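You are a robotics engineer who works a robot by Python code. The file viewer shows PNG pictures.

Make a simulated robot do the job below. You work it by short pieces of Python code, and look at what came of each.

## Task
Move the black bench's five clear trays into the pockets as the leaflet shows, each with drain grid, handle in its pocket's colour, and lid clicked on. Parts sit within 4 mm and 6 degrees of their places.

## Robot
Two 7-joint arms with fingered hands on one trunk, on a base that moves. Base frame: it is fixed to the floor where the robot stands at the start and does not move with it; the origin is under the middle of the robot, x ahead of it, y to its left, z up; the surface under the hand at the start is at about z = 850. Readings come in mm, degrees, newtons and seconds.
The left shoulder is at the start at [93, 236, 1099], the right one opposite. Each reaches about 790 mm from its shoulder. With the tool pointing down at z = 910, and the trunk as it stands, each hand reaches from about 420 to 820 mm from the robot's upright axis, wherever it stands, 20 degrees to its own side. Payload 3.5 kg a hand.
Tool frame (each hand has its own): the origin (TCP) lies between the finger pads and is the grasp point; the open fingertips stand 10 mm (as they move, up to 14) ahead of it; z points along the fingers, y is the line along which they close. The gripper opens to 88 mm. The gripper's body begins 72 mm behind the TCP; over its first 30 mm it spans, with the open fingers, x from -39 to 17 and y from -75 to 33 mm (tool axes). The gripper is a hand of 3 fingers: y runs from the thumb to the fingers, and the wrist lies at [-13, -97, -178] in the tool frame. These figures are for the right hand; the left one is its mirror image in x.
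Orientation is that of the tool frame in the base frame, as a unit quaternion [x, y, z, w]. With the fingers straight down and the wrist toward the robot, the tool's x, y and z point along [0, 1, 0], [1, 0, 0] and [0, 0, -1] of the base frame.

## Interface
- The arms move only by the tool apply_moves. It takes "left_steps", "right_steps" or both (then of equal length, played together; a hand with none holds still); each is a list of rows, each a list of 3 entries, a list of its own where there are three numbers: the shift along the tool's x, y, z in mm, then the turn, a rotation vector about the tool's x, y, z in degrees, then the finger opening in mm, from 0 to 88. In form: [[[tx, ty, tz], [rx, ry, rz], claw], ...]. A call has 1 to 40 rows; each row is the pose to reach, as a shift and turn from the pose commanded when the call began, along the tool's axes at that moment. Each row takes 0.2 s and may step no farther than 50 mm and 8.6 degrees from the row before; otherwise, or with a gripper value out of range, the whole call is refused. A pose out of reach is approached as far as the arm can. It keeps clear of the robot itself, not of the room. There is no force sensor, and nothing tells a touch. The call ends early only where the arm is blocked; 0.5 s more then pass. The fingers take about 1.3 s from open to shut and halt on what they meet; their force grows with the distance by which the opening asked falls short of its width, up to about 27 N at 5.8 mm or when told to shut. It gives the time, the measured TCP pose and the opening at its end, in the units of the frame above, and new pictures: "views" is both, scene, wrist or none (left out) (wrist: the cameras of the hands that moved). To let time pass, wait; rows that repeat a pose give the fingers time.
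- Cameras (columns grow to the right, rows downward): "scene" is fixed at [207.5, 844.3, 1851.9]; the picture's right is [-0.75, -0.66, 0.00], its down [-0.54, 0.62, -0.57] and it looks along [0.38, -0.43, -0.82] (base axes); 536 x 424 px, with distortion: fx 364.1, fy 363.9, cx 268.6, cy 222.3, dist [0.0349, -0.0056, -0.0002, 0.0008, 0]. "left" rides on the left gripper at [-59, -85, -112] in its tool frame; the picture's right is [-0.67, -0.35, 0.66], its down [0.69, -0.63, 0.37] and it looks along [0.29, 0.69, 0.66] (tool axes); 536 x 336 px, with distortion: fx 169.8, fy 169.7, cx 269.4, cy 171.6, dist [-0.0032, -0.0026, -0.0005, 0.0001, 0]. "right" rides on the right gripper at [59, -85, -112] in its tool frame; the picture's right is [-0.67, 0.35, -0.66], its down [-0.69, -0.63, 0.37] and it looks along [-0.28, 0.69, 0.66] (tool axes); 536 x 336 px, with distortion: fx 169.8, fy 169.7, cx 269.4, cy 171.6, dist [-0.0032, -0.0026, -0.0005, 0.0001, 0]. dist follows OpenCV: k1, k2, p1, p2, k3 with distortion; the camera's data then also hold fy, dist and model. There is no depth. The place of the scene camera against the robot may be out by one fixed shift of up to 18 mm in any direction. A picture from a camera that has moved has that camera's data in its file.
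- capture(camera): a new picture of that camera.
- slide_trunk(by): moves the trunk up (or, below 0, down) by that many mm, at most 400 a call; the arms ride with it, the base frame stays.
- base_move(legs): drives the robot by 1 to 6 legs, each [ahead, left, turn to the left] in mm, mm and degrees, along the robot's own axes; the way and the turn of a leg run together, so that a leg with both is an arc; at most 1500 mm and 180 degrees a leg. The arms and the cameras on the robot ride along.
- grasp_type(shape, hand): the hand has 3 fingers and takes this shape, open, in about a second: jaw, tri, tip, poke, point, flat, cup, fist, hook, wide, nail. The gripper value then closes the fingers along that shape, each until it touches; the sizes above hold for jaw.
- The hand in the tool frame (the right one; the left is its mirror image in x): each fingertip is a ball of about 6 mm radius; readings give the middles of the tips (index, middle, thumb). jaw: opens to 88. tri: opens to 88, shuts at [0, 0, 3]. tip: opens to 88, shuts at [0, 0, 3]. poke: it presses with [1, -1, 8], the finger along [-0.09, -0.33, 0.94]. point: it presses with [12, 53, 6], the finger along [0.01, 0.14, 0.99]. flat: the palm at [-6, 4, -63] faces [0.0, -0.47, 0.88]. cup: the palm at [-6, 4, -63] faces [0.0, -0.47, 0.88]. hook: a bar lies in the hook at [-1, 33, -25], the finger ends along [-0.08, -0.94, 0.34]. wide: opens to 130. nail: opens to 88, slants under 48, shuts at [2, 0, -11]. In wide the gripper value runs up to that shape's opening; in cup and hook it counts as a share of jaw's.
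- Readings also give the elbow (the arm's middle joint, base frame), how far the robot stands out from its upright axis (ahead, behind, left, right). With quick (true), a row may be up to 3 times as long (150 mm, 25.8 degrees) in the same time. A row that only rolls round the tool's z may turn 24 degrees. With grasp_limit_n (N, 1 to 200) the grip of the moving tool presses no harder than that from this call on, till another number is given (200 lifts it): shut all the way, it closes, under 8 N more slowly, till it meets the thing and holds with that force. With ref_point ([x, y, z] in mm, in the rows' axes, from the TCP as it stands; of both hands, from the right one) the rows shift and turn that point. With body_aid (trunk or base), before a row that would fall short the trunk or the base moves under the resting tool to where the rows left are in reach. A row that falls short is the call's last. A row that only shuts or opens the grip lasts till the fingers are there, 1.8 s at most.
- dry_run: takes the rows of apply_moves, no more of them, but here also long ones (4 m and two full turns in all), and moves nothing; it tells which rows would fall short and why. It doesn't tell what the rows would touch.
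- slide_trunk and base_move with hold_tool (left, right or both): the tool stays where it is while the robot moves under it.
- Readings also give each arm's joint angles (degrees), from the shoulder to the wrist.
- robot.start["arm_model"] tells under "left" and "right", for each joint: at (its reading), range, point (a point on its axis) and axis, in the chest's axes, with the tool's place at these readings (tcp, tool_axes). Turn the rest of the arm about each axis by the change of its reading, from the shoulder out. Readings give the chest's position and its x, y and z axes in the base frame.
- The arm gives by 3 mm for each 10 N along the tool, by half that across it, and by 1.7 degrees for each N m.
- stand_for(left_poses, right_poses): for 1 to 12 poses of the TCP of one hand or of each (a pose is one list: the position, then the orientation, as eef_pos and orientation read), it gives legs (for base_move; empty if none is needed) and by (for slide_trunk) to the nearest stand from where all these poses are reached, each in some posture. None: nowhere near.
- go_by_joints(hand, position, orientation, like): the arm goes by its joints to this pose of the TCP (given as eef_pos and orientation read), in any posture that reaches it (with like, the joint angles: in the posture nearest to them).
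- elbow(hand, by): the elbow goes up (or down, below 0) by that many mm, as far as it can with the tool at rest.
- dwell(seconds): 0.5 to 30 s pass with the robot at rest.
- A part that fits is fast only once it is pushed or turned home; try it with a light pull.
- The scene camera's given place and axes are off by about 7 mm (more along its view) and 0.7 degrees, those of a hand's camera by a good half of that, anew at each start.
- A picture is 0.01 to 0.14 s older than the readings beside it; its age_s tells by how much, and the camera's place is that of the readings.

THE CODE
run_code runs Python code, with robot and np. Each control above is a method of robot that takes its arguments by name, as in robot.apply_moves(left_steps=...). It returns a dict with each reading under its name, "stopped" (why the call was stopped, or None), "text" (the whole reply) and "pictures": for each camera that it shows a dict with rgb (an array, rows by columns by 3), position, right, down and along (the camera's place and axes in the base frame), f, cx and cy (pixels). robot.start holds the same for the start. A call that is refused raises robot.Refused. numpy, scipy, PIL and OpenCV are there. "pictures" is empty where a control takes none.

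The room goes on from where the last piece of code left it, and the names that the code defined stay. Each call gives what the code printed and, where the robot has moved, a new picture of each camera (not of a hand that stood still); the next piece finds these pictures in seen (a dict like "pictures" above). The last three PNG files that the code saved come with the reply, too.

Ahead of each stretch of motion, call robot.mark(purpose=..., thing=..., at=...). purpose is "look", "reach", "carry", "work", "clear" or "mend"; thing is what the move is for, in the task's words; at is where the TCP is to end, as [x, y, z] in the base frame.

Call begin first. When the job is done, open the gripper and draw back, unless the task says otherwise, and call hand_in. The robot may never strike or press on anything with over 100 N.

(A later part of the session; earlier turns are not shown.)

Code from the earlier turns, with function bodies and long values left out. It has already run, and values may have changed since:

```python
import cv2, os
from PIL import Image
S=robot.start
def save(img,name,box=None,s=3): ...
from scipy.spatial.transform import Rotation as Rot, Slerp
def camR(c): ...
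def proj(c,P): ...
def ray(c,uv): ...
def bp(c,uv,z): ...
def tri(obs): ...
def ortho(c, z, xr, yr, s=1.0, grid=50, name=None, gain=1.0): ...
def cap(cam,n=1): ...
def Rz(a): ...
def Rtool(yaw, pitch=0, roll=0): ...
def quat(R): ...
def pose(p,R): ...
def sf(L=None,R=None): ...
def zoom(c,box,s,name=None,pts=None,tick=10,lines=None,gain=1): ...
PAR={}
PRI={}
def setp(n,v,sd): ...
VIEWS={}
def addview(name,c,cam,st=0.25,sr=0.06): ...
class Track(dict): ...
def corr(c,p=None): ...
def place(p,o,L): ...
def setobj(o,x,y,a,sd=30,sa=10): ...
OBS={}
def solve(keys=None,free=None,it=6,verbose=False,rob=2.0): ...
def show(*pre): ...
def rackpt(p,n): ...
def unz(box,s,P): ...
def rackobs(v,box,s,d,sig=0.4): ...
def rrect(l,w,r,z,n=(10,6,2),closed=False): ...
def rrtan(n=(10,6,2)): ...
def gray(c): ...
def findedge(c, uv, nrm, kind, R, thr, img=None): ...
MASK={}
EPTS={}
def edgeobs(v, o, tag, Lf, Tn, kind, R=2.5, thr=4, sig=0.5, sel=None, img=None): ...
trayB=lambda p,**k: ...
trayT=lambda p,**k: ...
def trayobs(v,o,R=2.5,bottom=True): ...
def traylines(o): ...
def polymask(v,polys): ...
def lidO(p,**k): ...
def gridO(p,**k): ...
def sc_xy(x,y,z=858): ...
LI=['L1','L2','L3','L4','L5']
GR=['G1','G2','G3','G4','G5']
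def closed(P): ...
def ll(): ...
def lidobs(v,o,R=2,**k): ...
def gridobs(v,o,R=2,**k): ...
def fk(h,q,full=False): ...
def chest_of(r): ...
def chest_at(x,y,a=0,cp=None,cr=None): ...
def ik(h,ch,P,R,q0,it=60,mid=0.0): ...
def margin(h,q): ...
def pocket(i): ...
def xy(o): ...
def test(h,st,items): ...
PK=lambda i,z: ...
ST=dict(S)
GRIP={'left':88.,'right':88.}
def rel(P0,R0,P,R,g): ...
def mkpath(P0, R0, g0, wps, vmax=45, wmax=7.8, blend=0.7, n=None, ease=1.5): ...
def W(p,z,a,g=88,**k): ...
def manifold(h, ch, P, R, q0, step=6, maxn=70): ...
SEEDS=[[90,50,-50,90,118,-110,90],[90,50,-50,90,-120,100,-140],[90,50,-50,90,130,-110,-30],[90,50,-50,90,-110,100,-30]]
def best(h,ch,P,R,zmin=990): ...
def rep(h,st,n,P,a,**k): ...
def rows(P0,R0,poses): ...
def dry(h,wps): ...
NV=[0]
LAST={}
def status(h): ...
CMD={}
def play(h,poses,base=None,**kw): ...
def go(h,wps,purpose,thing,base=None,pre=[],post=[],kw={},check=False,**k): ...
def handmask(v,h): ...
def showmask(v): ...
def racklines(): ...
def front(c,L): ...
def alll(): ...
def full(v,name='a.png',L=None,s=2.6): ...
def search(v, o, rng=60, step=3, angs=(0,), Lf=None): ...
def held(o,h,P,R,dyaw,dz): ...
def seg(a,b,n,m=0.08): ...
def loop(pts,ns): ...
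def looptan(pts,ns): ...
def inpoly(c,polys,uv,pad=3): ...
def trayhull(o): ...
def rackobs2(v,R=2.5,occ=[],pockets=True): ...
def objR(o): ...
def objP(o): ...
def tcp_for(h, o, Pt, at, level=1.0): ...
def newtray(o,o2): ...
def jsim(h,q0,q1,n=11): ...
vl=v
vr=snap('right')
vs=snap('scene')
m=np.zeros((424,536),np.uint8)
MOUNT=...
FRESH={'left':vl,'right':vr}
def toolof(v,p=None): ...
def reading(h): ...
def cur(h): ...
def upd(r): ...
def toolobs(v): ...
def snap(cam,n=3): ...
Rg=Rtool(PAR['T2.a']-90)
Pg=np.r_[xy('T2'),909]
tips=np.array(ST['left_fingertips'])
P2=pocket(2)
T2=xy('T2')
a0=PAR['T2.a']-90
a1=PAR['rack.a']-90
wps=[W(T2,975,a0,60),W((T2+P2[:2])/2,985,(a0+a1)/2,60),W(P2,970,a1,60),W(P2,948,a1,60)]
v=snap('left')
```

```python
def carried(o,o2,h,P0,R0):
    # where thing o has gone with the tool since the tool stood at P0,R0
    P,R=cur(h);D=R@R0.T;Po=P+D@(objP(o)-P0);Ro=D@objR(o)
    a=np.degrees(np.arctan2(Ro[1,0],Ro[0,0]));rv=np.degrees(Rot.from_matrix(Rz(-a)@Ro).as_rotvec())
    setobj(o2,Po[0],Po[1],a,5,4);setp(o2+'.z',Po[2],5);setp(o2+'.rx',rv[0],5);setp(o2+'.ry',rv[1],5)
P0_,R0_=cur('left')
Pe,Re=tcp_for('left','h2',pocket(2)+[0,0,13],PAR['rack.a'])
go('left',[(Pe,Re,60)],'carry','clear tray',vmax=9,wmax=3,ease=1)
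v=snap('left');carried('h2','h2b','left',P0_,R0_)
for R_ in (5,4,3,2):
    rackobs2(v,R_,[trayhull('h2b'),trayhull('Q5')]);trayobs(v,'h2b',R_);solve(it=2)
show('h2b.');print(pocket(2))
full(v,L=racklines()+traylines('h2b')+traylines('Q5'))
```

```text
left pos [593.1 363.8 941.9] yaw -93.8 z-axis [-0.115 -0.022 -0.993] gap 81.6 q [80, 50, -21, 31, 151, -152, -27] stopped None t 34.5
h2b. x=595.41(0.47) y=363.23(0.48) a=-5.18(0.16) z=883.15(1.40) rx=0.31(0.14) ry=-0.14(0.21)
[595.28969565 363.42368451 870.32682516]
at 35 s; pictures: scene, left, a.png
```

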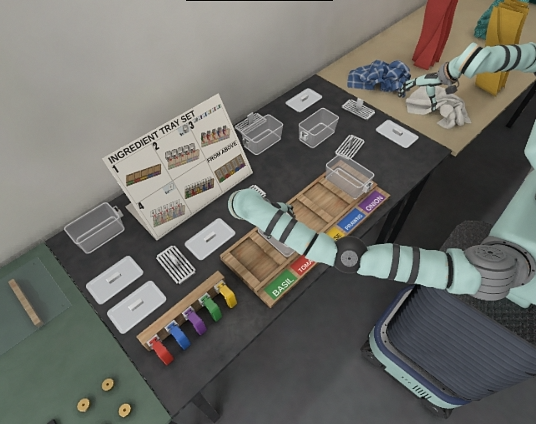

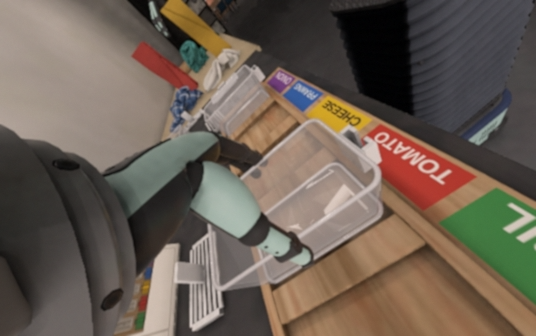

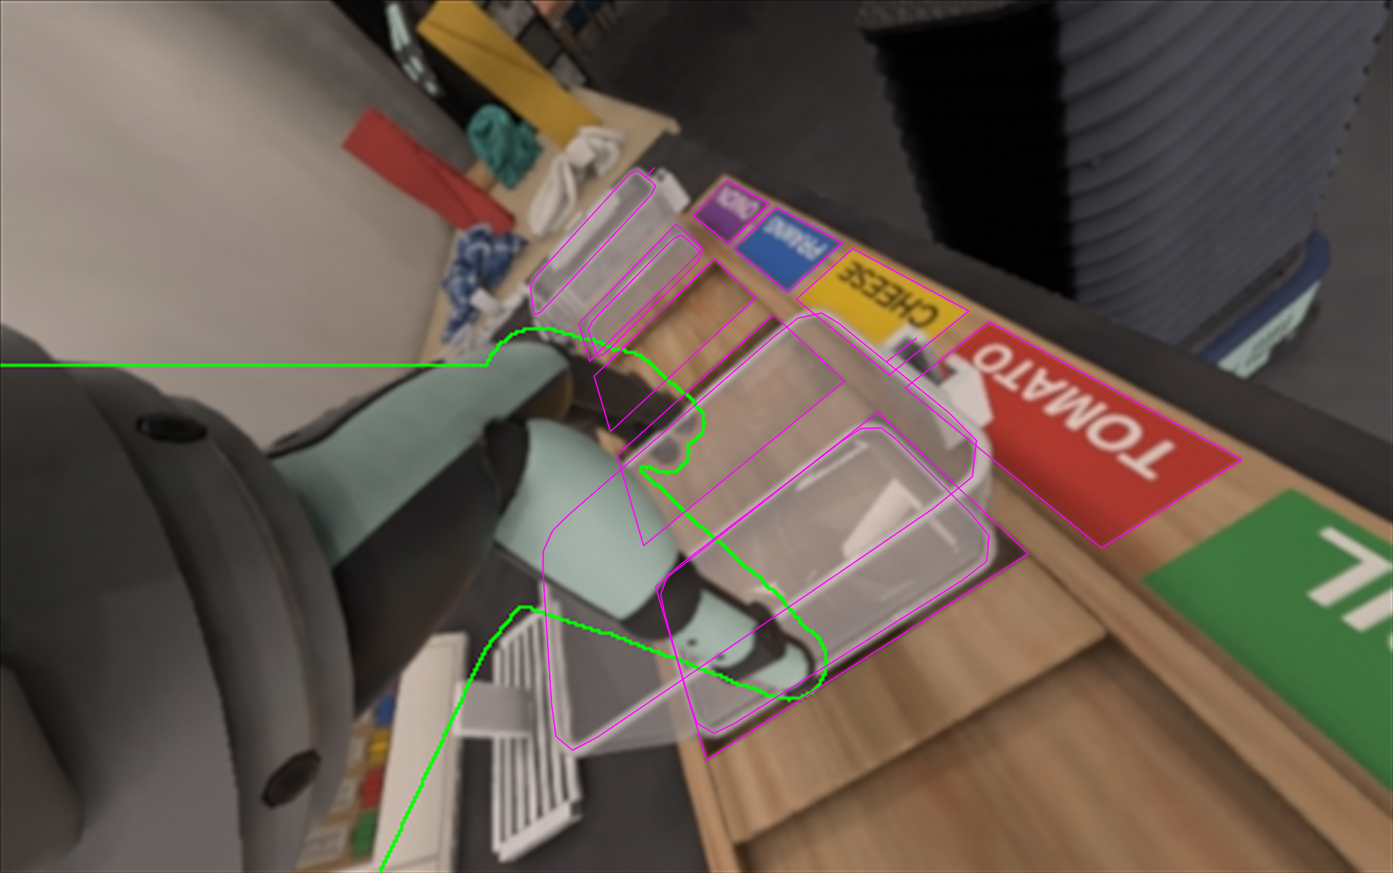

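```python
Pe,Re=tcp_for('left','h2b',pocket(2)+[0,0,0.2],PAR['rack.a'],level=0)
go('left',[(Pe,Re,60)],'carry','clear tray',vmax=7,ease=1)
vb=v
P,R=CMD['left']
go('left',[(P+[0,0,45],R,106),W((570,340),1050,-60,108)],'clear','clear tray',pre=[(P,R,104)],base=CMD['left'],check=True)
v=snap('left');setobj('Q2',*pocket(2)[:2],PAR['rack.a'],5,4);setp('Q2.z',PAR['Q5.z'],3);TR=['T1','Q2','T3','T4','Q5']
for R_ in (3,2):
    rackobs2(v,R_,[trayhull('Q2'),trayhull('Q5')]);trayobs(v,'Q2',R_);trayobs(v,'Q5',2);solve(it=2)
show('Q2.','Q5.','left.','tz');print(pocket(2),PAR['rack.a'])
full(v)
print('body corner',tri([(corr(vb),(334,9)),(corr('s0'),(456,226))]))
```

```text
left pos [593.  362.8 929.8] yaw -93.2 z-axis [-0.114 -0.021 -0.993] gap 88.2 q [79, 49, -20, 30, 148, -149, -29] stopped None t 35.6
left pos [ 573.1  340.8 1050.2] yaw -60.0 z-axis [-0.003 -0.005 -1.   ] gap 109.4 q [68, 66, -14, 76, 136, -119, 4] stopped None t 39.3
Q2. x=595.43(0.48) y=363.88(0.45) a=-4.07(0.22) z=871.40(1.39)
Q5. x=569.27(0.29) y=34.62(0.31) a=-4.13(0.15) z=871.21(1.25)
left. t0=-1.16(0.90) r0=0.04(0.08) t1=3.81(0.61) r1=0.15(0.08) t2=1.80(0.89) r2=-0.10(0.09)
tz =853.39(1.25)
[595.33440849 363.51479032 870.31611654] -4.402598209772701
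body corner (array([200.59248389, -72.82636501, 843.96728397]), [array([0.5, 0. ]), array([-0. , -0.4])])
at 39 s; pictures: scene, left, a.png
```

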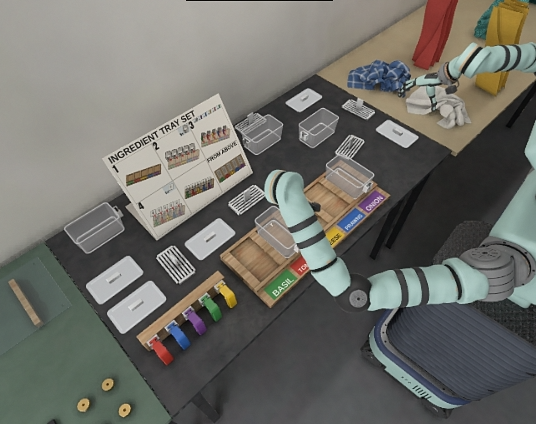

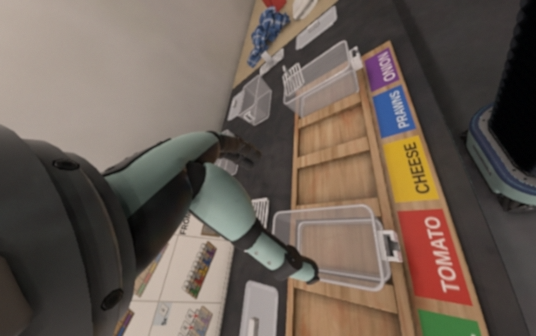

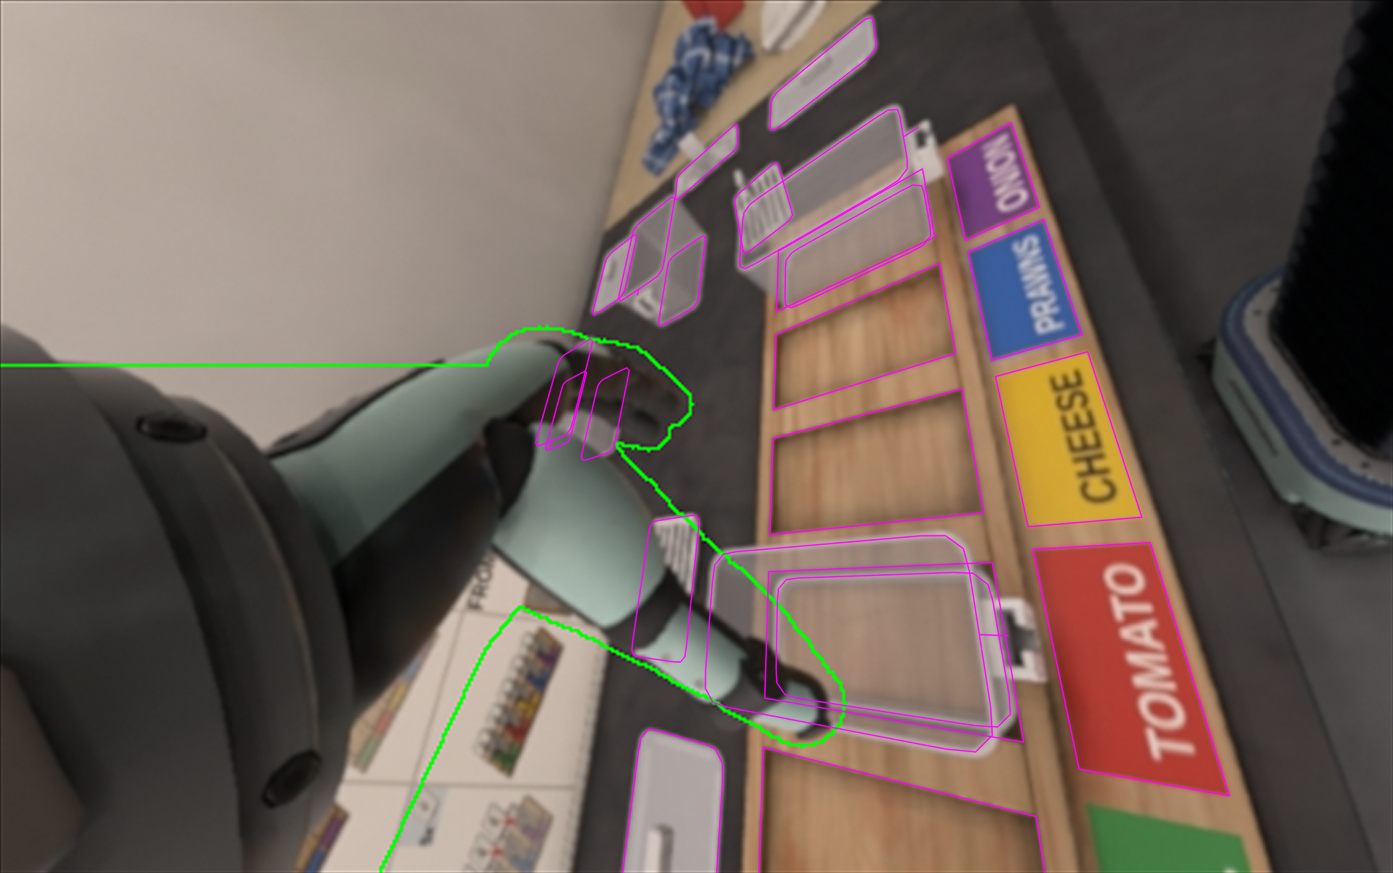

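```python
vs=snap('scene')
def box(x0,x1,y0,y1,z): return np.array([[x0,y0,z],[x1,y0,z],[x1,y1,z],[x0,y1,z],[x0,y0,z]],float)
def dense(L,n=12): return np.vstack([np.linspace(L[i],L[i+1],n) for i in range(len(L)-1)])
Ls=[dense(box(-100,200,-100,100,844)),dense(box(-200,200,-170,170,200))]
zoom(corr(vs),(350,120,536,424),4,'a.png',gain=1.5,lines=Ls);
zoom(corr(vb),(310,0,536,160),5,'b.png',gain=2,lines=[dense(np.array([[200,-100,844],[200,100,844],[0,100,844.]]))]);
zoom(corr('r3'),(190,240,420,336),5,'c.png',gain=2.5,lines=[dense(np.array([[0,-100,844],[200,-100,844],[200,0,844.]]))]);
```

```text
at 39 s; pictures: a.png, b.png, c.png
```

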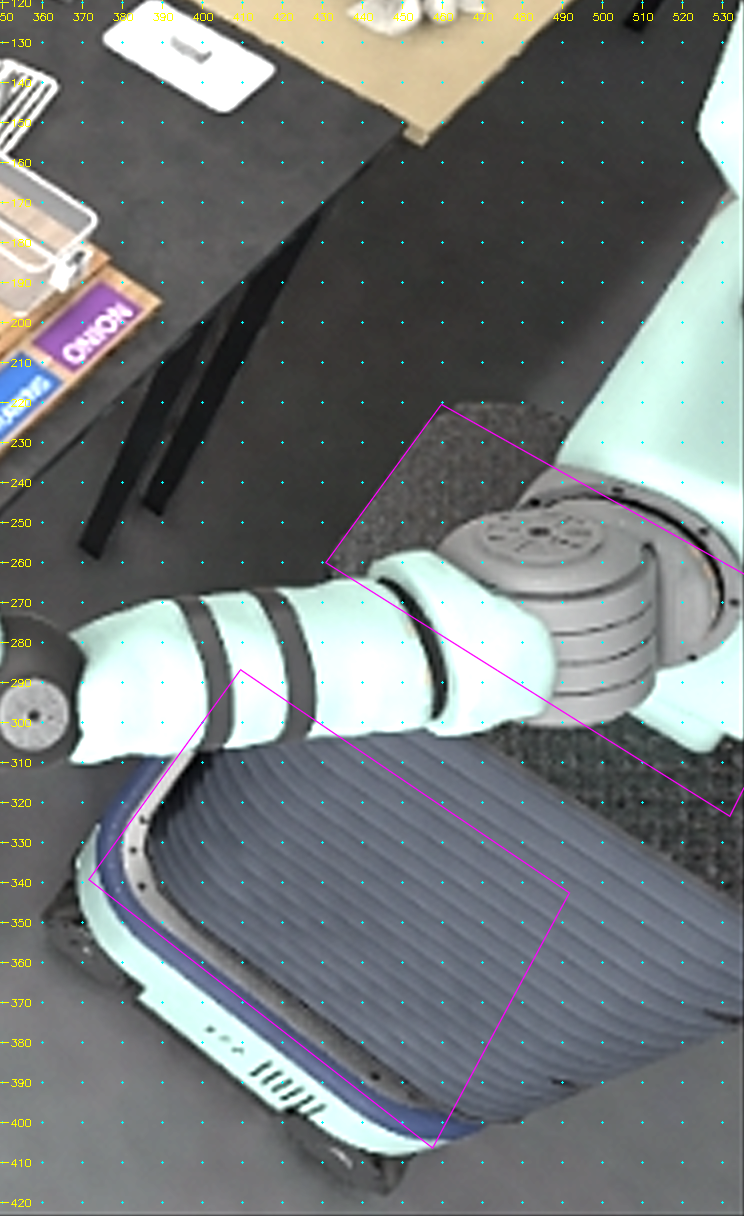

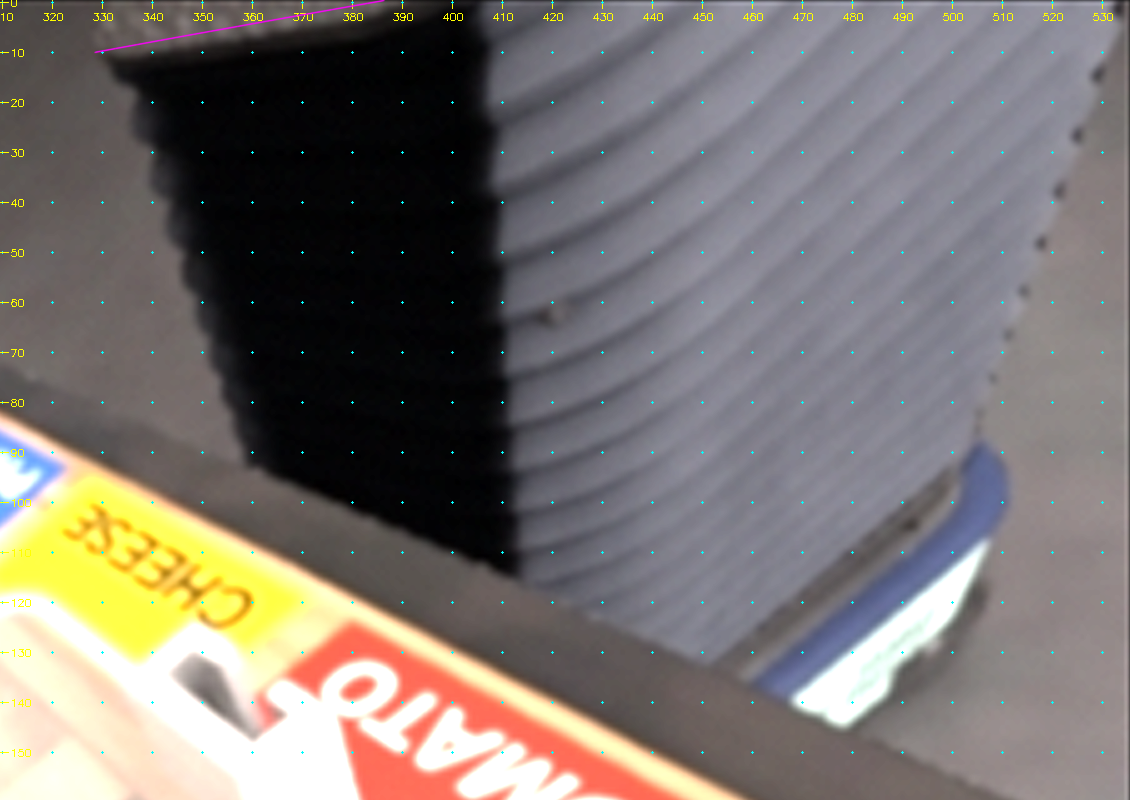

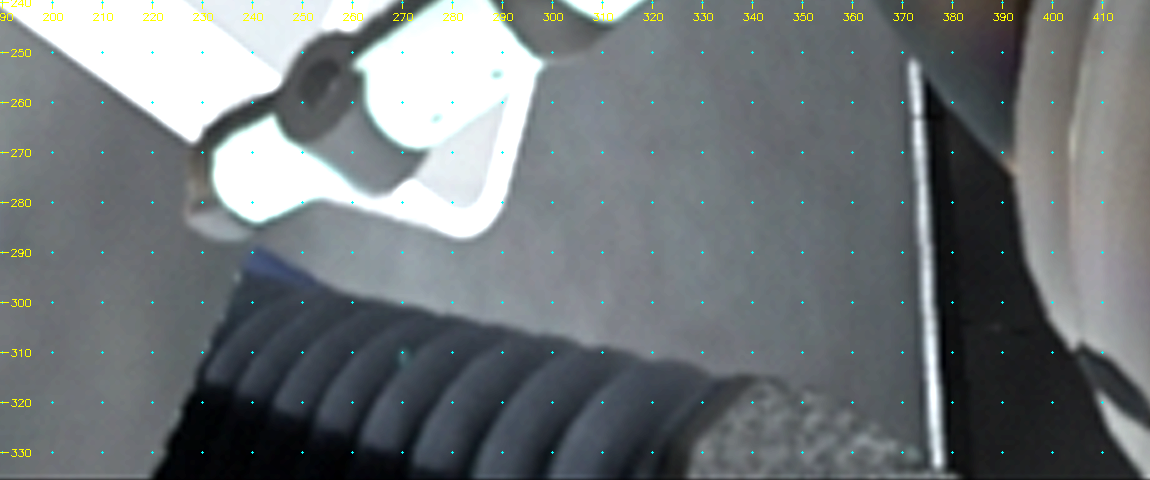

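```python
cS=corr(vs);cB=corr(vb);c3=corr('r3')
pS=[(434,257),(441,246),(449,235),(456,225),(462,221),(469,220),(478,221),(488,224),(470,303),(500,323),(535,345)]
pB=[(329,0),(328,5),(330,10),(335,11),(350,8),(370,4),(388,0)]
p3=[(327,335),(328,326),(331,319),(336,316),(345,316),(360,323),(375,330)]
for z in (820,844):
    print(z,'S',bp(cS,pS,z)[:,:2].round().tolist());print('  B',bp(cB,pB,z)[:,:2].round().tolist());print('  3',bp(c3,p3,z)[:,:2].round().tolist())
E=bp(cS,[(449,151),(420,180),(350,247),(300,294),(172,415)],PAR['tz']);print(E.round())
ortho(cS,PAR['tz'],(330,560),(-420,950),1.1,50,'a.png',gain=1.8);
print(ST['trunk travel left (down, up)'],ST['chest position'],ST['stands out'])
```

```text
820 S [[198.0, 65.0], [200.0, 13.0], [201.0, -44.0], [201.0, -97.0], [194.0, -126.0], [178.0, -145.0], [154.0, -161.0], [124.0, -171.0], [47.0, 139.0], [-41.0, 140.0], [-135.0, 138.0]]
  B [[110.0, -220.0], [135.0, -195.0], [161.0, -154.0], [169.0, -120.0], [167.0, -59.0], [165.0, 7.0], [162.0, 55.0]]
  3 [[160.0, -113.0], [158.0, -126.0], [150.0, -139.0], [134.0, -149.0], [100.0, -159.0], [37.0, -165.0], [-36.0, -171.0]]
844 S [[198.0, 84.0], [201.0, 32.0], [201.0, -23.0], [202.0, -75.0], [194.0, -103.0], [179.0, -122.0], [155.0, -137.0], [126.0, -147.0], [51.0, 155.0], [-35.0, 156.0], [-127.0, 154.0]]
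  B [[156.0, -151.0], [178.0, -129.0], [201.0, -92.0], [209.0, -61.0], [207.0, -7.0], [205.0, 53.0], [202.0, 96.0]]
  3 [[196.0, -109.0], [195.0, -121.0], [188.0, -133.0], [173.0, -141.0], [143.0, -150.0], [86.0, -155.0], [20.0, -161.0]]
[[ 374. -368.  853.]
 [ 384. -166.  853.]
 [ 413.  232.  853.]
 [ 432.  462.  853.]
 [ 470.  913.  853.]]
[-175.0, 280.0] [35.7, -0.1, 1095.3] [622.0, 230.0, 537.0, 538.0]
at 39 s; pictures: a.png
```

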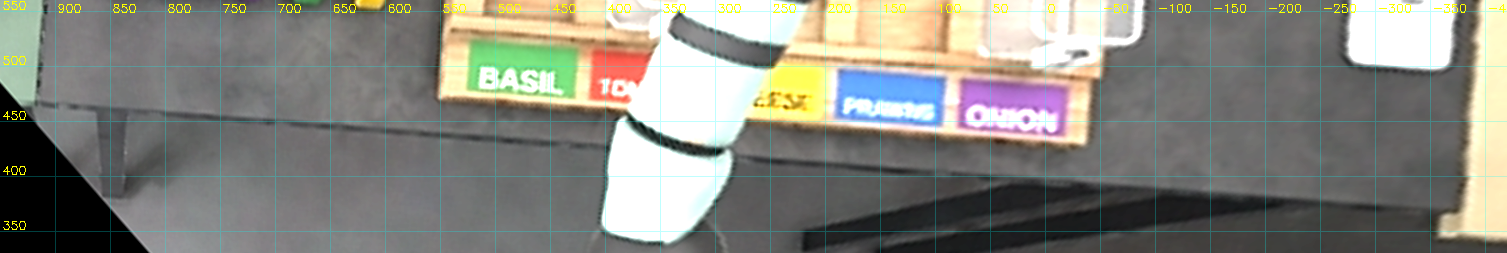

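```python
for x in (770,790,820,850,880,920,960):
    print(x,dry('right',[W((x,-225),900,0)]))
    print('   ',sf(R=[((x,-225,900),0)]).replace('\n',' '))
zoom(cS,(160,330,300,424),8,'a.png',gain=2.2,tick=0);
zoom(cS,(380,120,480,220),8,'b.png',gain=2.2,tick=0);
```

```text
770 every row is in reach
    legs: [[75.0, 0.0, 0.0]] by: -100.0
790 right hand would fall short: row 1 (row 1: the arm is stretched; short by 10.0 mm and 0.0 degrees; the last pose is in reach with the trunk moved by -150.0 mm; with body_aid the robot looks for a place from which the rows are in reach)
    legs: [[150.0, 0.0, 0.0]] by: 0.0
820 right hand would fall short: row 1 (row 1: the arm is stretched; short by 45.0 mm and 0.0 degrees; the last pose is in reach with the trunk moved by -100.0 mm; with body_aid the robot looks for a place from which the rows are in reach)
    legs: [[150.0, 0.0, 0.0]] by: -100.0
850 right hand would fall short: row 1 (row 1: the arm is stretched; short by 77.0 mm and 0.0 degrees; no clear posture reaches the last pose from here; it does with the base 100.0 mm ahead and 0.0 to the left and the trunk moved by -150.0; with body_aid the robot looks for a place from which the rows are in reach)
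    legs: [[150.0, 0.0, 0.0]] by: -100.0
880 right hand would fall short: row 1 (row 1: the arm is stretched; short by 110.0 mm and 0.0 degrees; no clear posture reaches the last pose from here; it does with the base 100.0 mm ahead and 0.0 to the left and the trunk moved by -150.0; with body_aid the robot looks for a place from which the rows are in reach)
    legs: [[225.0, 0.0, 0.0]] by: 0.0
920 right hand would fall short: row 1 (row 1: the arm is stretched; short by 153.0 mm and 0.0 degrees; no clear posture reaches the last pose from here; it does with the base 200.0 mm ahead and 0.0 to the left; with body_aid the robot looks for a place from which the rows are in reach)
    legs: [[225.0, 0.0, 0.0]] by: -100.0
960 right hand would fall short: row 1 (row 1: the arm is stretched; short by 195.0 mm and 0.0 degrees; no clear posture reaches the last pose from here; it does with the base 200.0 mm ahead and 0.0 to the left and the trunk moved by -150.0; with body_aid the robot looks for a place from which the rows are in reach)
    legs: [[300.0, 0.0, 0.0]] by: 0.0
at 39 s; pictures: scene, a.png, b.png
```

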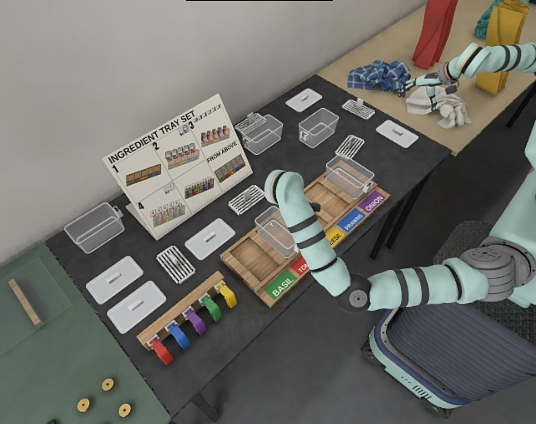

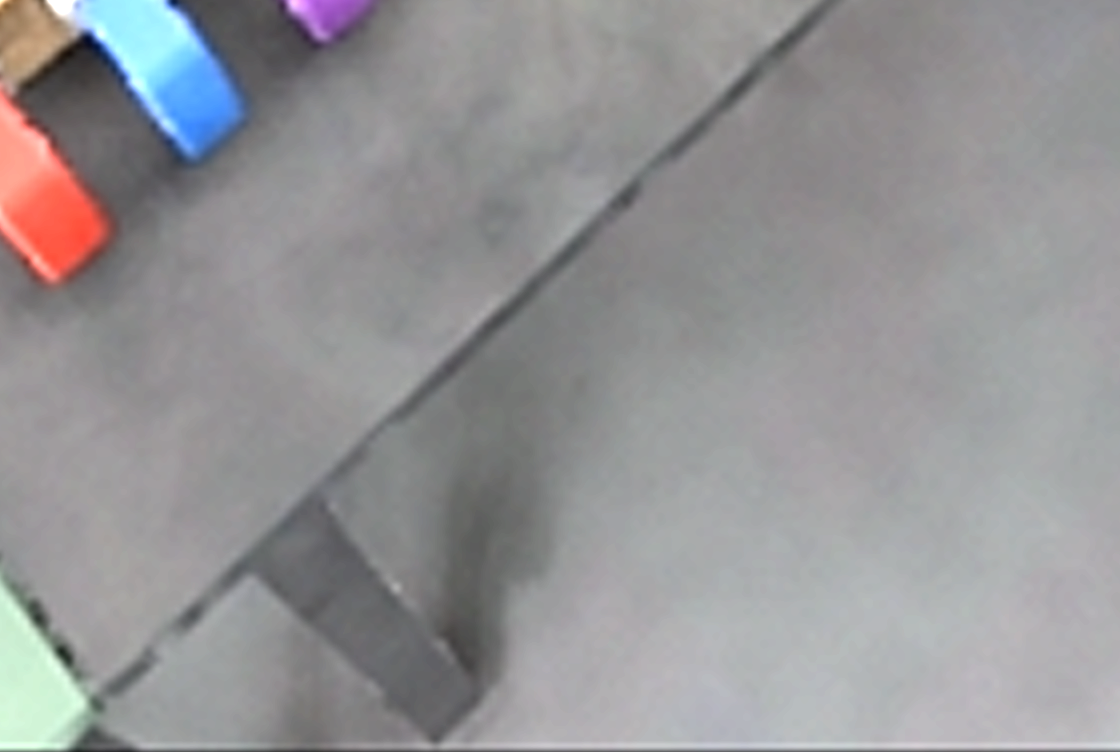

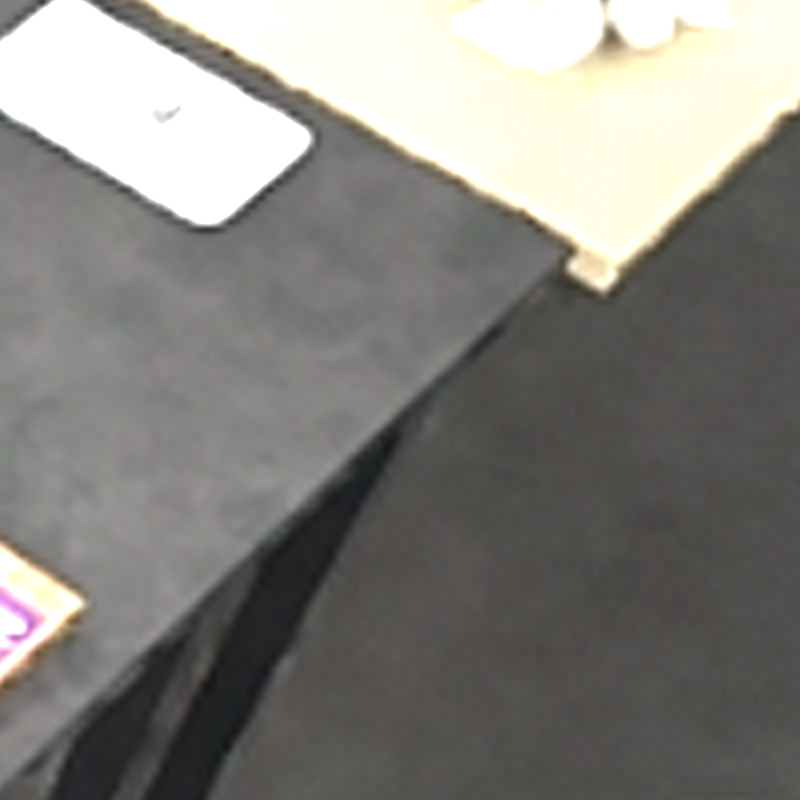

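```python
def edgex(y): return 396+0.077*y
def clearance(st):
    C=np.array([[205,155],[205,-155],[-205,155],[-205,-155]])@Rz(st[2])[:2,:2].T+st[:2]
    return min((edgex(y)-x)*0.997 for x,y in C)
def standat(y,a,m=20):
    st=np.array([0.,y,a]);st[0]+=(clearance(st)-m)/0.997;return st
def bestA(h,st,P,R):
    res=(-99,None,None)
    for s in (SEEDS[0],SEEDS[2]):
        for q,pts in manifold(h,chest_at(*st),P,R,s,step=10,maxn=16):
            if pts[3][2]<1010 or q[3]<0 or q[5]>0: continue
            m=margin(h,q)
            if m>res[0]:res=(m,q,pts[3])
    return res
def chk(st,items):
    print('stand',np.round(st),'clear %.0f'%clearance(np.array(st,float)))
    for h,n,P,a,*k in items:
        m,q,e=bestA(h,st,P,Rtool(a,*k));print('   ',h,n,'m%.0f'%m,None if q is None else (q.round().astype(int).tolist(),e.round().astype(int).tolist()))
print(Rtool(0,10)[:,2],xy('T1'))
for y,a in [(600,-37),(620,-42),(580,-42),(560,-46)]:
    chk(standat(y,a),[('left','T1',[*xy('T1'),909],-4),('left','T1hi',[*(xy('T1')-[10,0]),960],-4),('left','P1',PK(1,926),-94),('left','P1hi',PK(1,975),-94)])
```

```text
[-0.17364818  0.         -0.98480775] [1051.62152072  728.51623324]
stand [165. 600. -37.] clear 20
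    left T1 m36 ([86, 75, -89, 38, 115, -53, 31], [676, 803, 1119])
    left T1hi m43 ([92, 80, -89, 45, 113, -59, 37], [668, 820, 1148])
    left P1 m13 ([49, 68, -26, 131, 105, -85, 33], [654, 841, 1017])
    left P1hi m14 ([53, 64, -17, 130, 115, -99, 40], [661, 818, 1015])
stand [166. 620. -42.] clear 20
    left T1 m44 ([83, 84, -89, 46, 112, -51, 37], [681, 821, 1130])
    left T1hi m50 ([90, 89, -90, 52, 111, -58, 41], [673, 835, 1155])
    left P1 m11 ([44, 71, -21, 133, 104, -84, 36], [667, 840, 1021])
    left P1hi m13 ([49, 67, -14, 131, 114, -98, 42], [674, 818, 1020])
stand [163. 580. -42.] clear 20
    left T1 m40 ([80, 86, -88, 42, 118, -51, 28], [675, 792, 1127])
    left T1hi m46 ([87, 91, -89, 48, 116, -57, 33], [665, 807, 1153])
    left P1 m8 ([32, 74, -8, 136, 108, -84, 31], [644, 842, 1018])
    left P1hi m9 ([38, 72, -2, 135, 119, -97, 38], [655, 822, 1020])
stand [162. 560. -46.] clear 20
    left T1 m42 ([68, 93, -77, 44, 121, -50, 24], [673, 778, 1127])
    left T1hi m47 ([68, 98, -69, 49, 116, -59, 30], [662, 793, 1147])
    left P1 m8 ([-52, 108, 58, 136, 108, -42, 11], [615, 845, 1184])
    left P1hi m9 ([-50, 106, 67, 135, 120, -53, 12], [609, 854, 1183])
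at 39 s; pictures: none, as the robot has not moved
```

```python
def drive(st,purpose,thing,at):
    x,y,a=ST['robot x, y, heading'];th=np.radians(st[2]-a);d=Rz(-a)[:2,:2]@(np.array(st[:2])-[x,y])
    leg=d if abs(th)<1e-3 else Rz(-np.degrees(th)/2)[:2,:2]@d/(np.sin(th/2)/(th/2))
    robot.mark(purpose=purpose,thing=thing,at=[float(q) for q in at])
    r=upd(robot.base_move(legs=[[float(round(leg[0],1)),float(round(leg[1],1)),float(round(st[2]-a,1))]]))
    print('leg',leg.round(),'->',ST['robot x, y, heading'],'stopped',r['stopped'],'clear %.0f'%clearance(np.array(ST['robot x, y, heading'])));status('left');status('right');return r
r=drive(standat(610,-37,24),'reach','clear tray',[*xy('T1').round(),950])
```

```text
leg [-41. 640.] -> [157.8, 607.0, -36.9] stopped None clear 28
left pos [ 822.4  535.5 1048.2] yaw -96.9 z-axis [-0.004 -0.004 -1.   ] gap 109.4 q [68, 66, -14, 76, 136, -119, 4] stopped None t 43.5
right pos [ 438.   110.3 1080.1] yaw -36.8 z-axis [-0.002 -0.001 -1.   ] gap 104.0 q [108, 84, -69, 116, 111, -94, 88] stopped None t 43.5
at 43 s; pictures: scene, right, left
```

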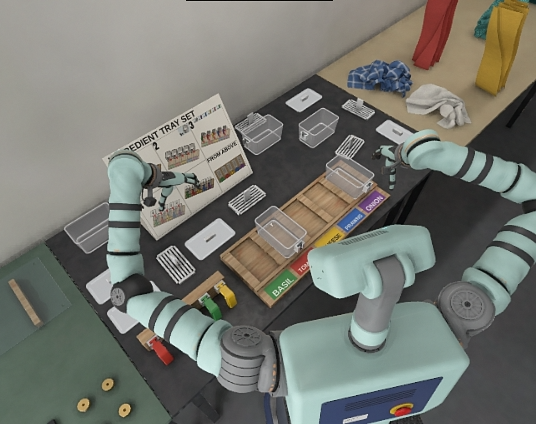

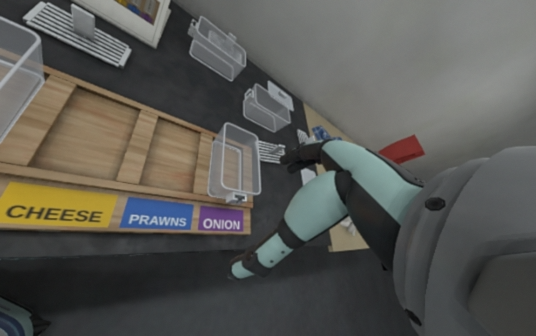

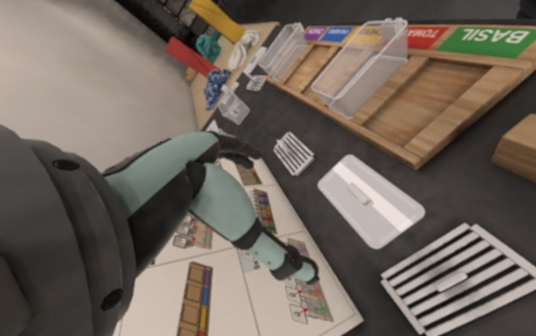

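```python
vl=snap('left');vr=snap('right')
full(vl,'a.png');full(vr,'b.png')
# rectify the leaflet from the left camera
A=np.array([897,622,853.]);B=np.array([868,199,853.]);Ct=np.array([1013,191,1114.]);Dt=Ct+(A-B)
u,w=np.meshgrid(np.linspace(0,1,1400),np.linspace(0,1,990))
Pw=Dt+u[...,None]*(Ct-Dt)+w[...,None]*(A-Dt);uv=proj(corr(vl),Pw).astype(np.float32)
Image.fromarray(cv2.remap(VIEWS[vl]['rgb'],uv[...,0],uv[...,1],cv2.INTER_CUBIC)).save('c.png')
```

```text
at 43 s; pictures: a.png, b.png, c.png
```

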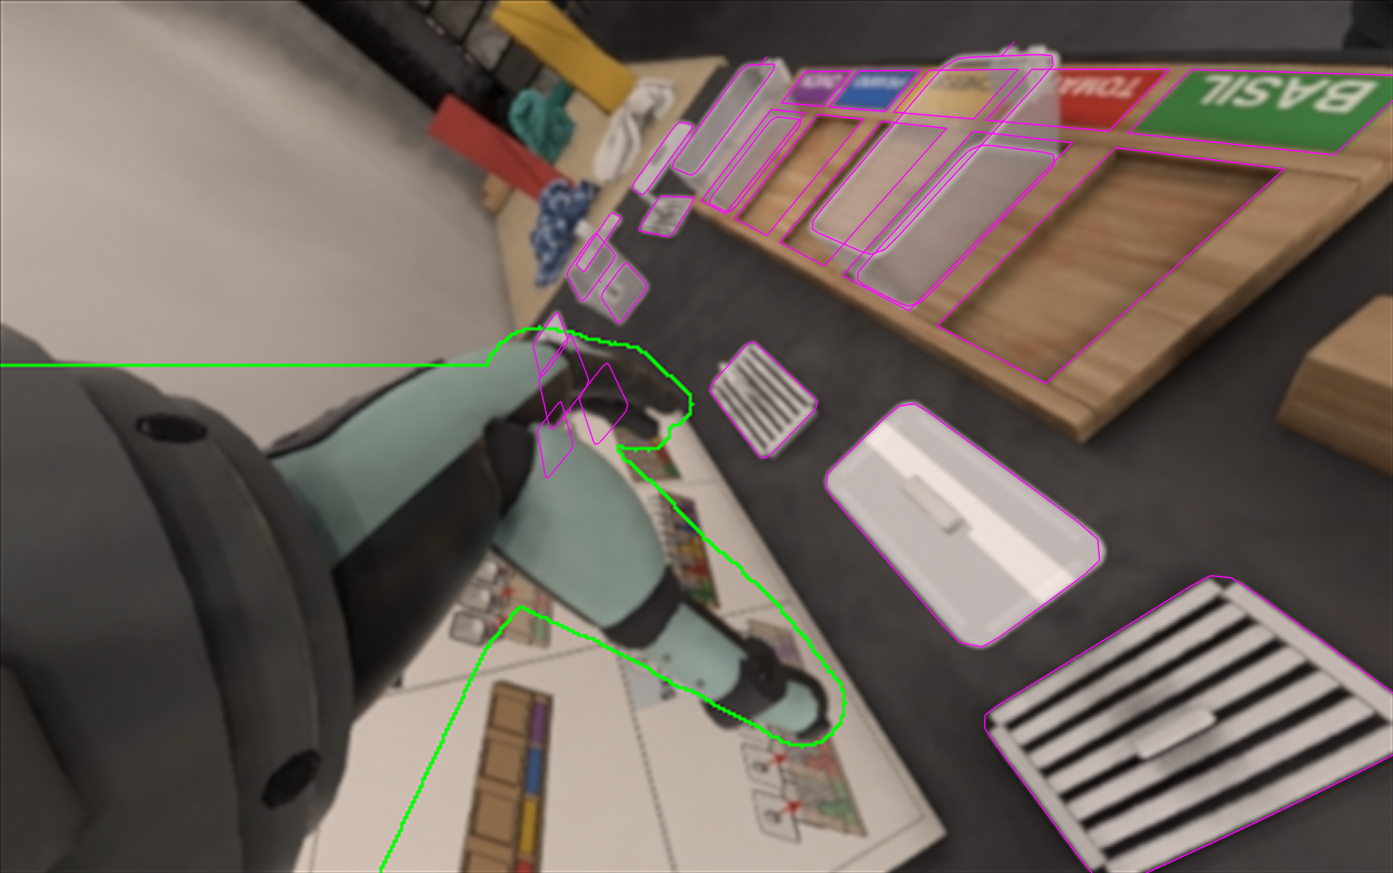

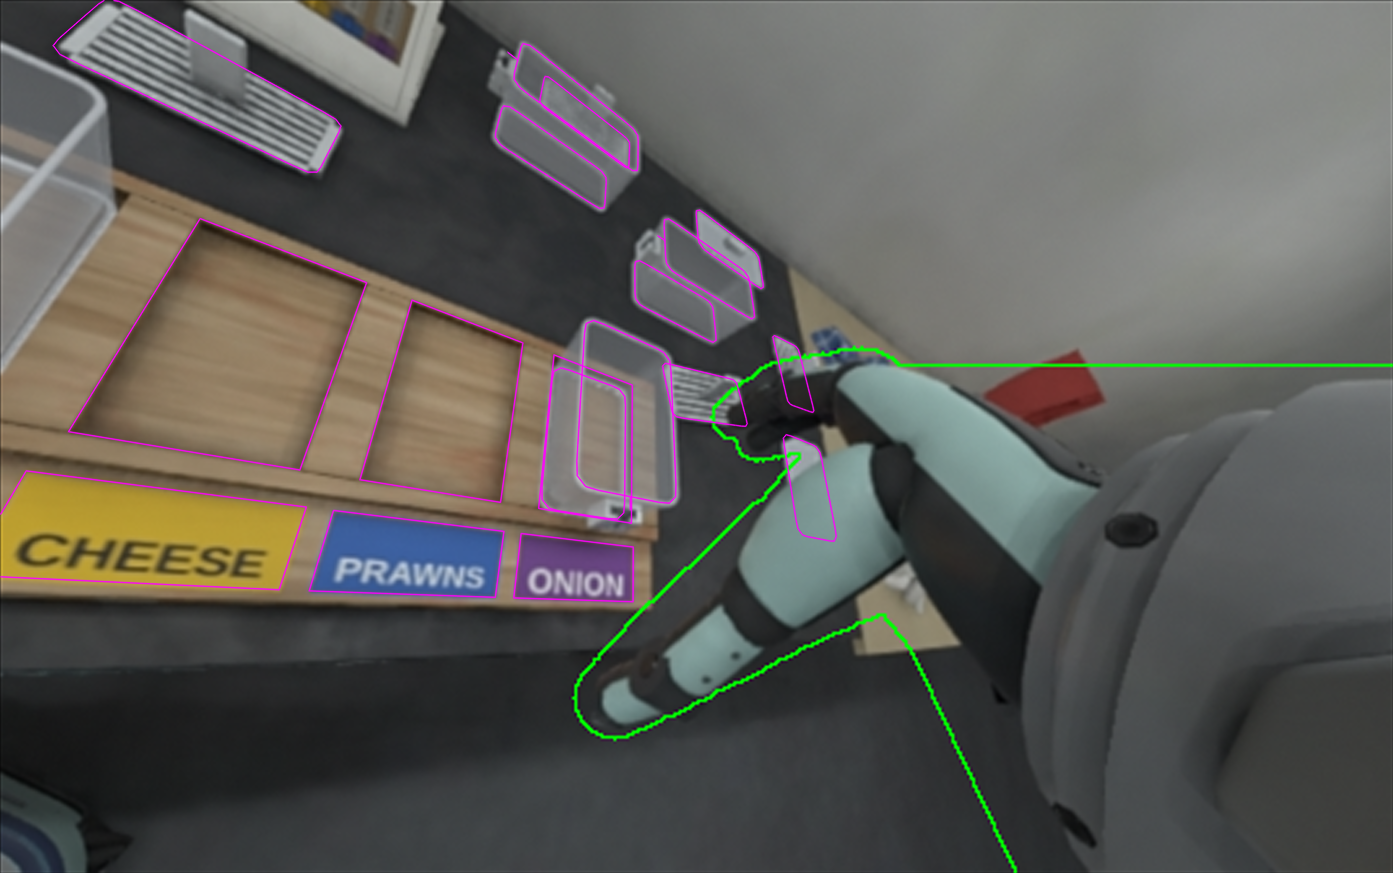

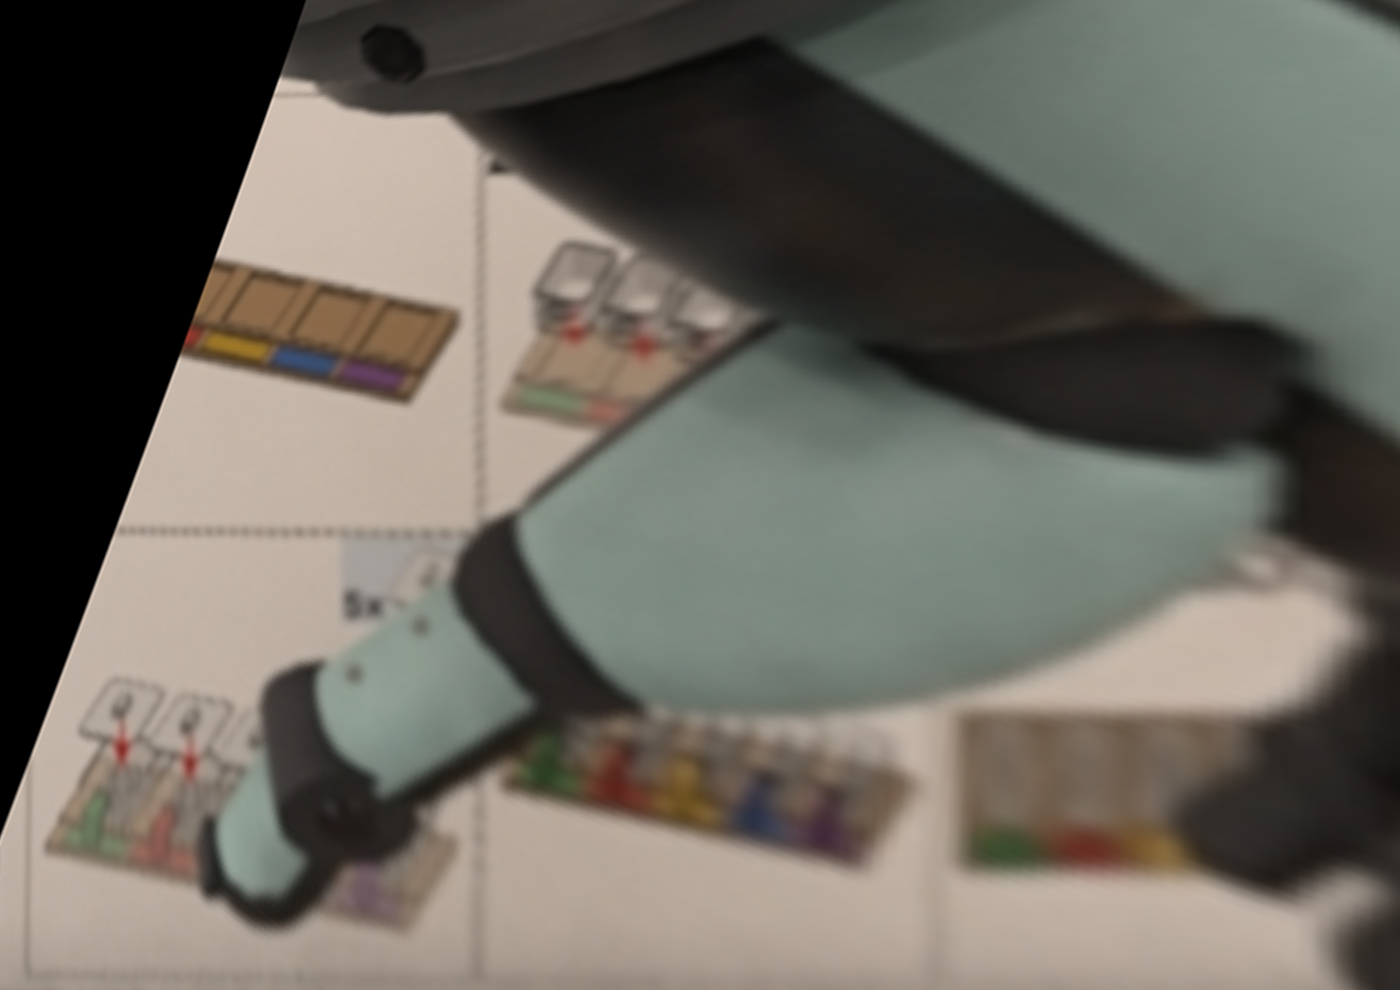

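```python
def loc(): return lambda n:True
for R_ in (2.5,2):
    rackobs2(vl,R_,[trayhull('Q2'),trayhull('Q5')]);trayobs(vl,'Q2',2);lidobs(vl,'L3',R_);gridobs(vl,'G1',R_);gridobs(vl,'G2',R_)
    rackobs2(vr,R_,[trayhull('Q2'),trayhull('Q5')]);gridobs(vr,'G2',R_)
    for o in ('Q5','T3','T4'): trayobs(vr,o,2)
    solve(it=2)
show(vl+'.',vr+'.','left.','right.','T1.')
# simple clearance check: hand spheres against boxes
def obstacles(skip=()):
    B={};tz=PAR['tz']
    def ob(n,c,R,hs): 
        if n not in skip: B[n]=(np.array(c,float),R,np.array(hs,float))
    for o in TR:
        z=objP(o)[2];ob(o,[*xy(o),z+35],Rz(PAR[o+'.a']),[73.5,43.5,35]);ob(o+'s',place(PAR,o,[-80,0,50]),Rz(PAR[o+'.a']),[8,17,15])
    for o in GR:
        z=objP(o)[2];ob(o,[*xy(o),z+4],Rz(PAR[o+'.a']),[65,35,4]);ob(o+'f',[*xy(o),z+27],Rz(PAR[o+'.a']),[16,3,27])
    for o in LI:
        z=objP(o)[2];ob(o,[*xy(o),z+4],Rz(PAR[o+'.a']),[75,45,4]);ob(o+'k',[*xy(o),z+12],Rz(PAR[o+'.a']),[20,5,12])
    ob('rack',place(PAR,'rack',[-28,0,13]),Rz(PAR['rack.a']),[111,288,13])
    ob('holder',[612,720,tz+33],Rz(-4.4),[52,140,33])
    ex=(A-B_)/np.linalg.norm(A-B_);ez=(Ct-B_);ez=ez-ex*(ez@ex);L=np.linalg.norm(ez);ez/=L
    ob('leaflet',(A+Ct)/2,np.array([np.cross(ex,ez),ex,ez]).T,[3,213,L/2])
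    ob('leafback',[1030,400,tz+100],Rz(-4.4),[45,213,100])
    ob('wall',[1110+200,0,1200],Rz(-4.4),[200,2000,1000])
    ob('bench',[750,250,tz-15],Rz(-4.4),[340,1500,15])
    return B
B_=np.array([868,199,853.])
def spheres(h,g):
    sx=1 if h=='right' else -1;y=g/2+6;Sx=[]
    for x in (5,-9): Sx+=[(x*sx,y,2,6.5),(x*sx,y*.85+7,-13,8),(x*sx*1.3,y*.55+24,-30,10),(x*sx*1.4,y*.3+20,-50,11)]
    Sx+=[(0,-y,2,6.5),(2*sx,-y*.8-7,-14,8),(5*sx,-y*.6-14,-32,11),(5*sx,-y*.3-22,-52,14),(-8*sx,10,-78,26),(-10*sx,-20,-92,30),(-10*sx,-50,-110,35),(-13*sx,-64,-134,45),(-13*sx,-97,-178,55),(59*sx,-85,-115,27)]
    return np.array(Sx,float)
def gaps(h,poses,skip=(),load=None,top=3):
    B=obstacles(skip);res={}
    for i,(P,R,g) in enumerate(poses):
        Sx=spheres(h,g if load is None else load[0])
        if load is not None: Sx=np.vstack([Sx,load[1]])
        C=P+Sx[:,:3]@R.T
        for n,(c,Rb,hs) in B.items():
            d=np.linalg.norm(np.maximum(np.abs((C-c)@Rb)-hs,0),axis=1)-Sx[:,3];j=d.argmin()
            if d[j]<res.get(n,(1e9,))[0]:res[n]=(round(d[j],1),i,int(j))
    return sorted(res.items(),key=lambda kv:kv[1][0])[:top]
def boxload(l,w,z0,z1,x0=0):
    return np.array([(x+x0,y,z,2) for x in np.linspace(-l/2,l/2,7) for y in np.linspace(-w/2,w/2,5) for z in (z0,z1)],float)
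def plan(h,wps,skip=(),load=None,base=None,**k):
    P0,R0=cur(h) if base is None else base
    poses=mkpath(P0,R0,GRIP[h],wps,**k);print(len(poses),'rows',dry(h,poses[:40]),gaps(h,poses,skip,load));return poses
T1=xy('T1');a0=PAR['T1.a']-90
wps=[W((870,715),1020,-45,112),W(T1+[-30,0],975,a0,112),W(T1,950,a0,112)]
plan('left',wps)
go('left',wps,'reach','clear tray',check=True)
v=snap('left');full(v)
```

```text
l15. t0=-0.56(0.47) r0=0.05(0.07) t1=-0.50(0.45) r1=-0.02(0.08) t2=-0.25(0.44) r2=-0.02(0.08)
r16. t0=-0.45(0.42) r0=-0.03(0.07) t1=-0.33(0.41) r1=-0.04(0.07) t2=-0.40(0.35) r2=-0.04(0.07)
left. t0=-1.33(0.88) r0=0.08(0.07) t1=3.67(0.60) r1=0.15(0.07) t2=1.61(0.88) r2=-0.09(0.08)
right. t0=-1.24(0.85) r0=0.14(0.07) t1=-0.60(0.55) r1=0.01(0.07) t2=-5.69(0.85) r2=0.01(0.07)
T1. x=1051.41(0.99) y=729.00(0.88) a=85.79(0.44)
15 rows every row is in reach [('T1', (np.float64(24.3), 14, 0)), ('wall', (np.float64(45.2), 14, 0)), ('leafback', (np.float64(46.1), 14, 17))]
left pos [1052.3  730.6  950.4] yaw -4.1 z-axis [-0.    -0.003 -1.   ] gap 112.3 q [71, 66, -18, 34, 72, -80, 32] stopped None t 46.9
at 47 s; pictures: scene, left, a.png
```

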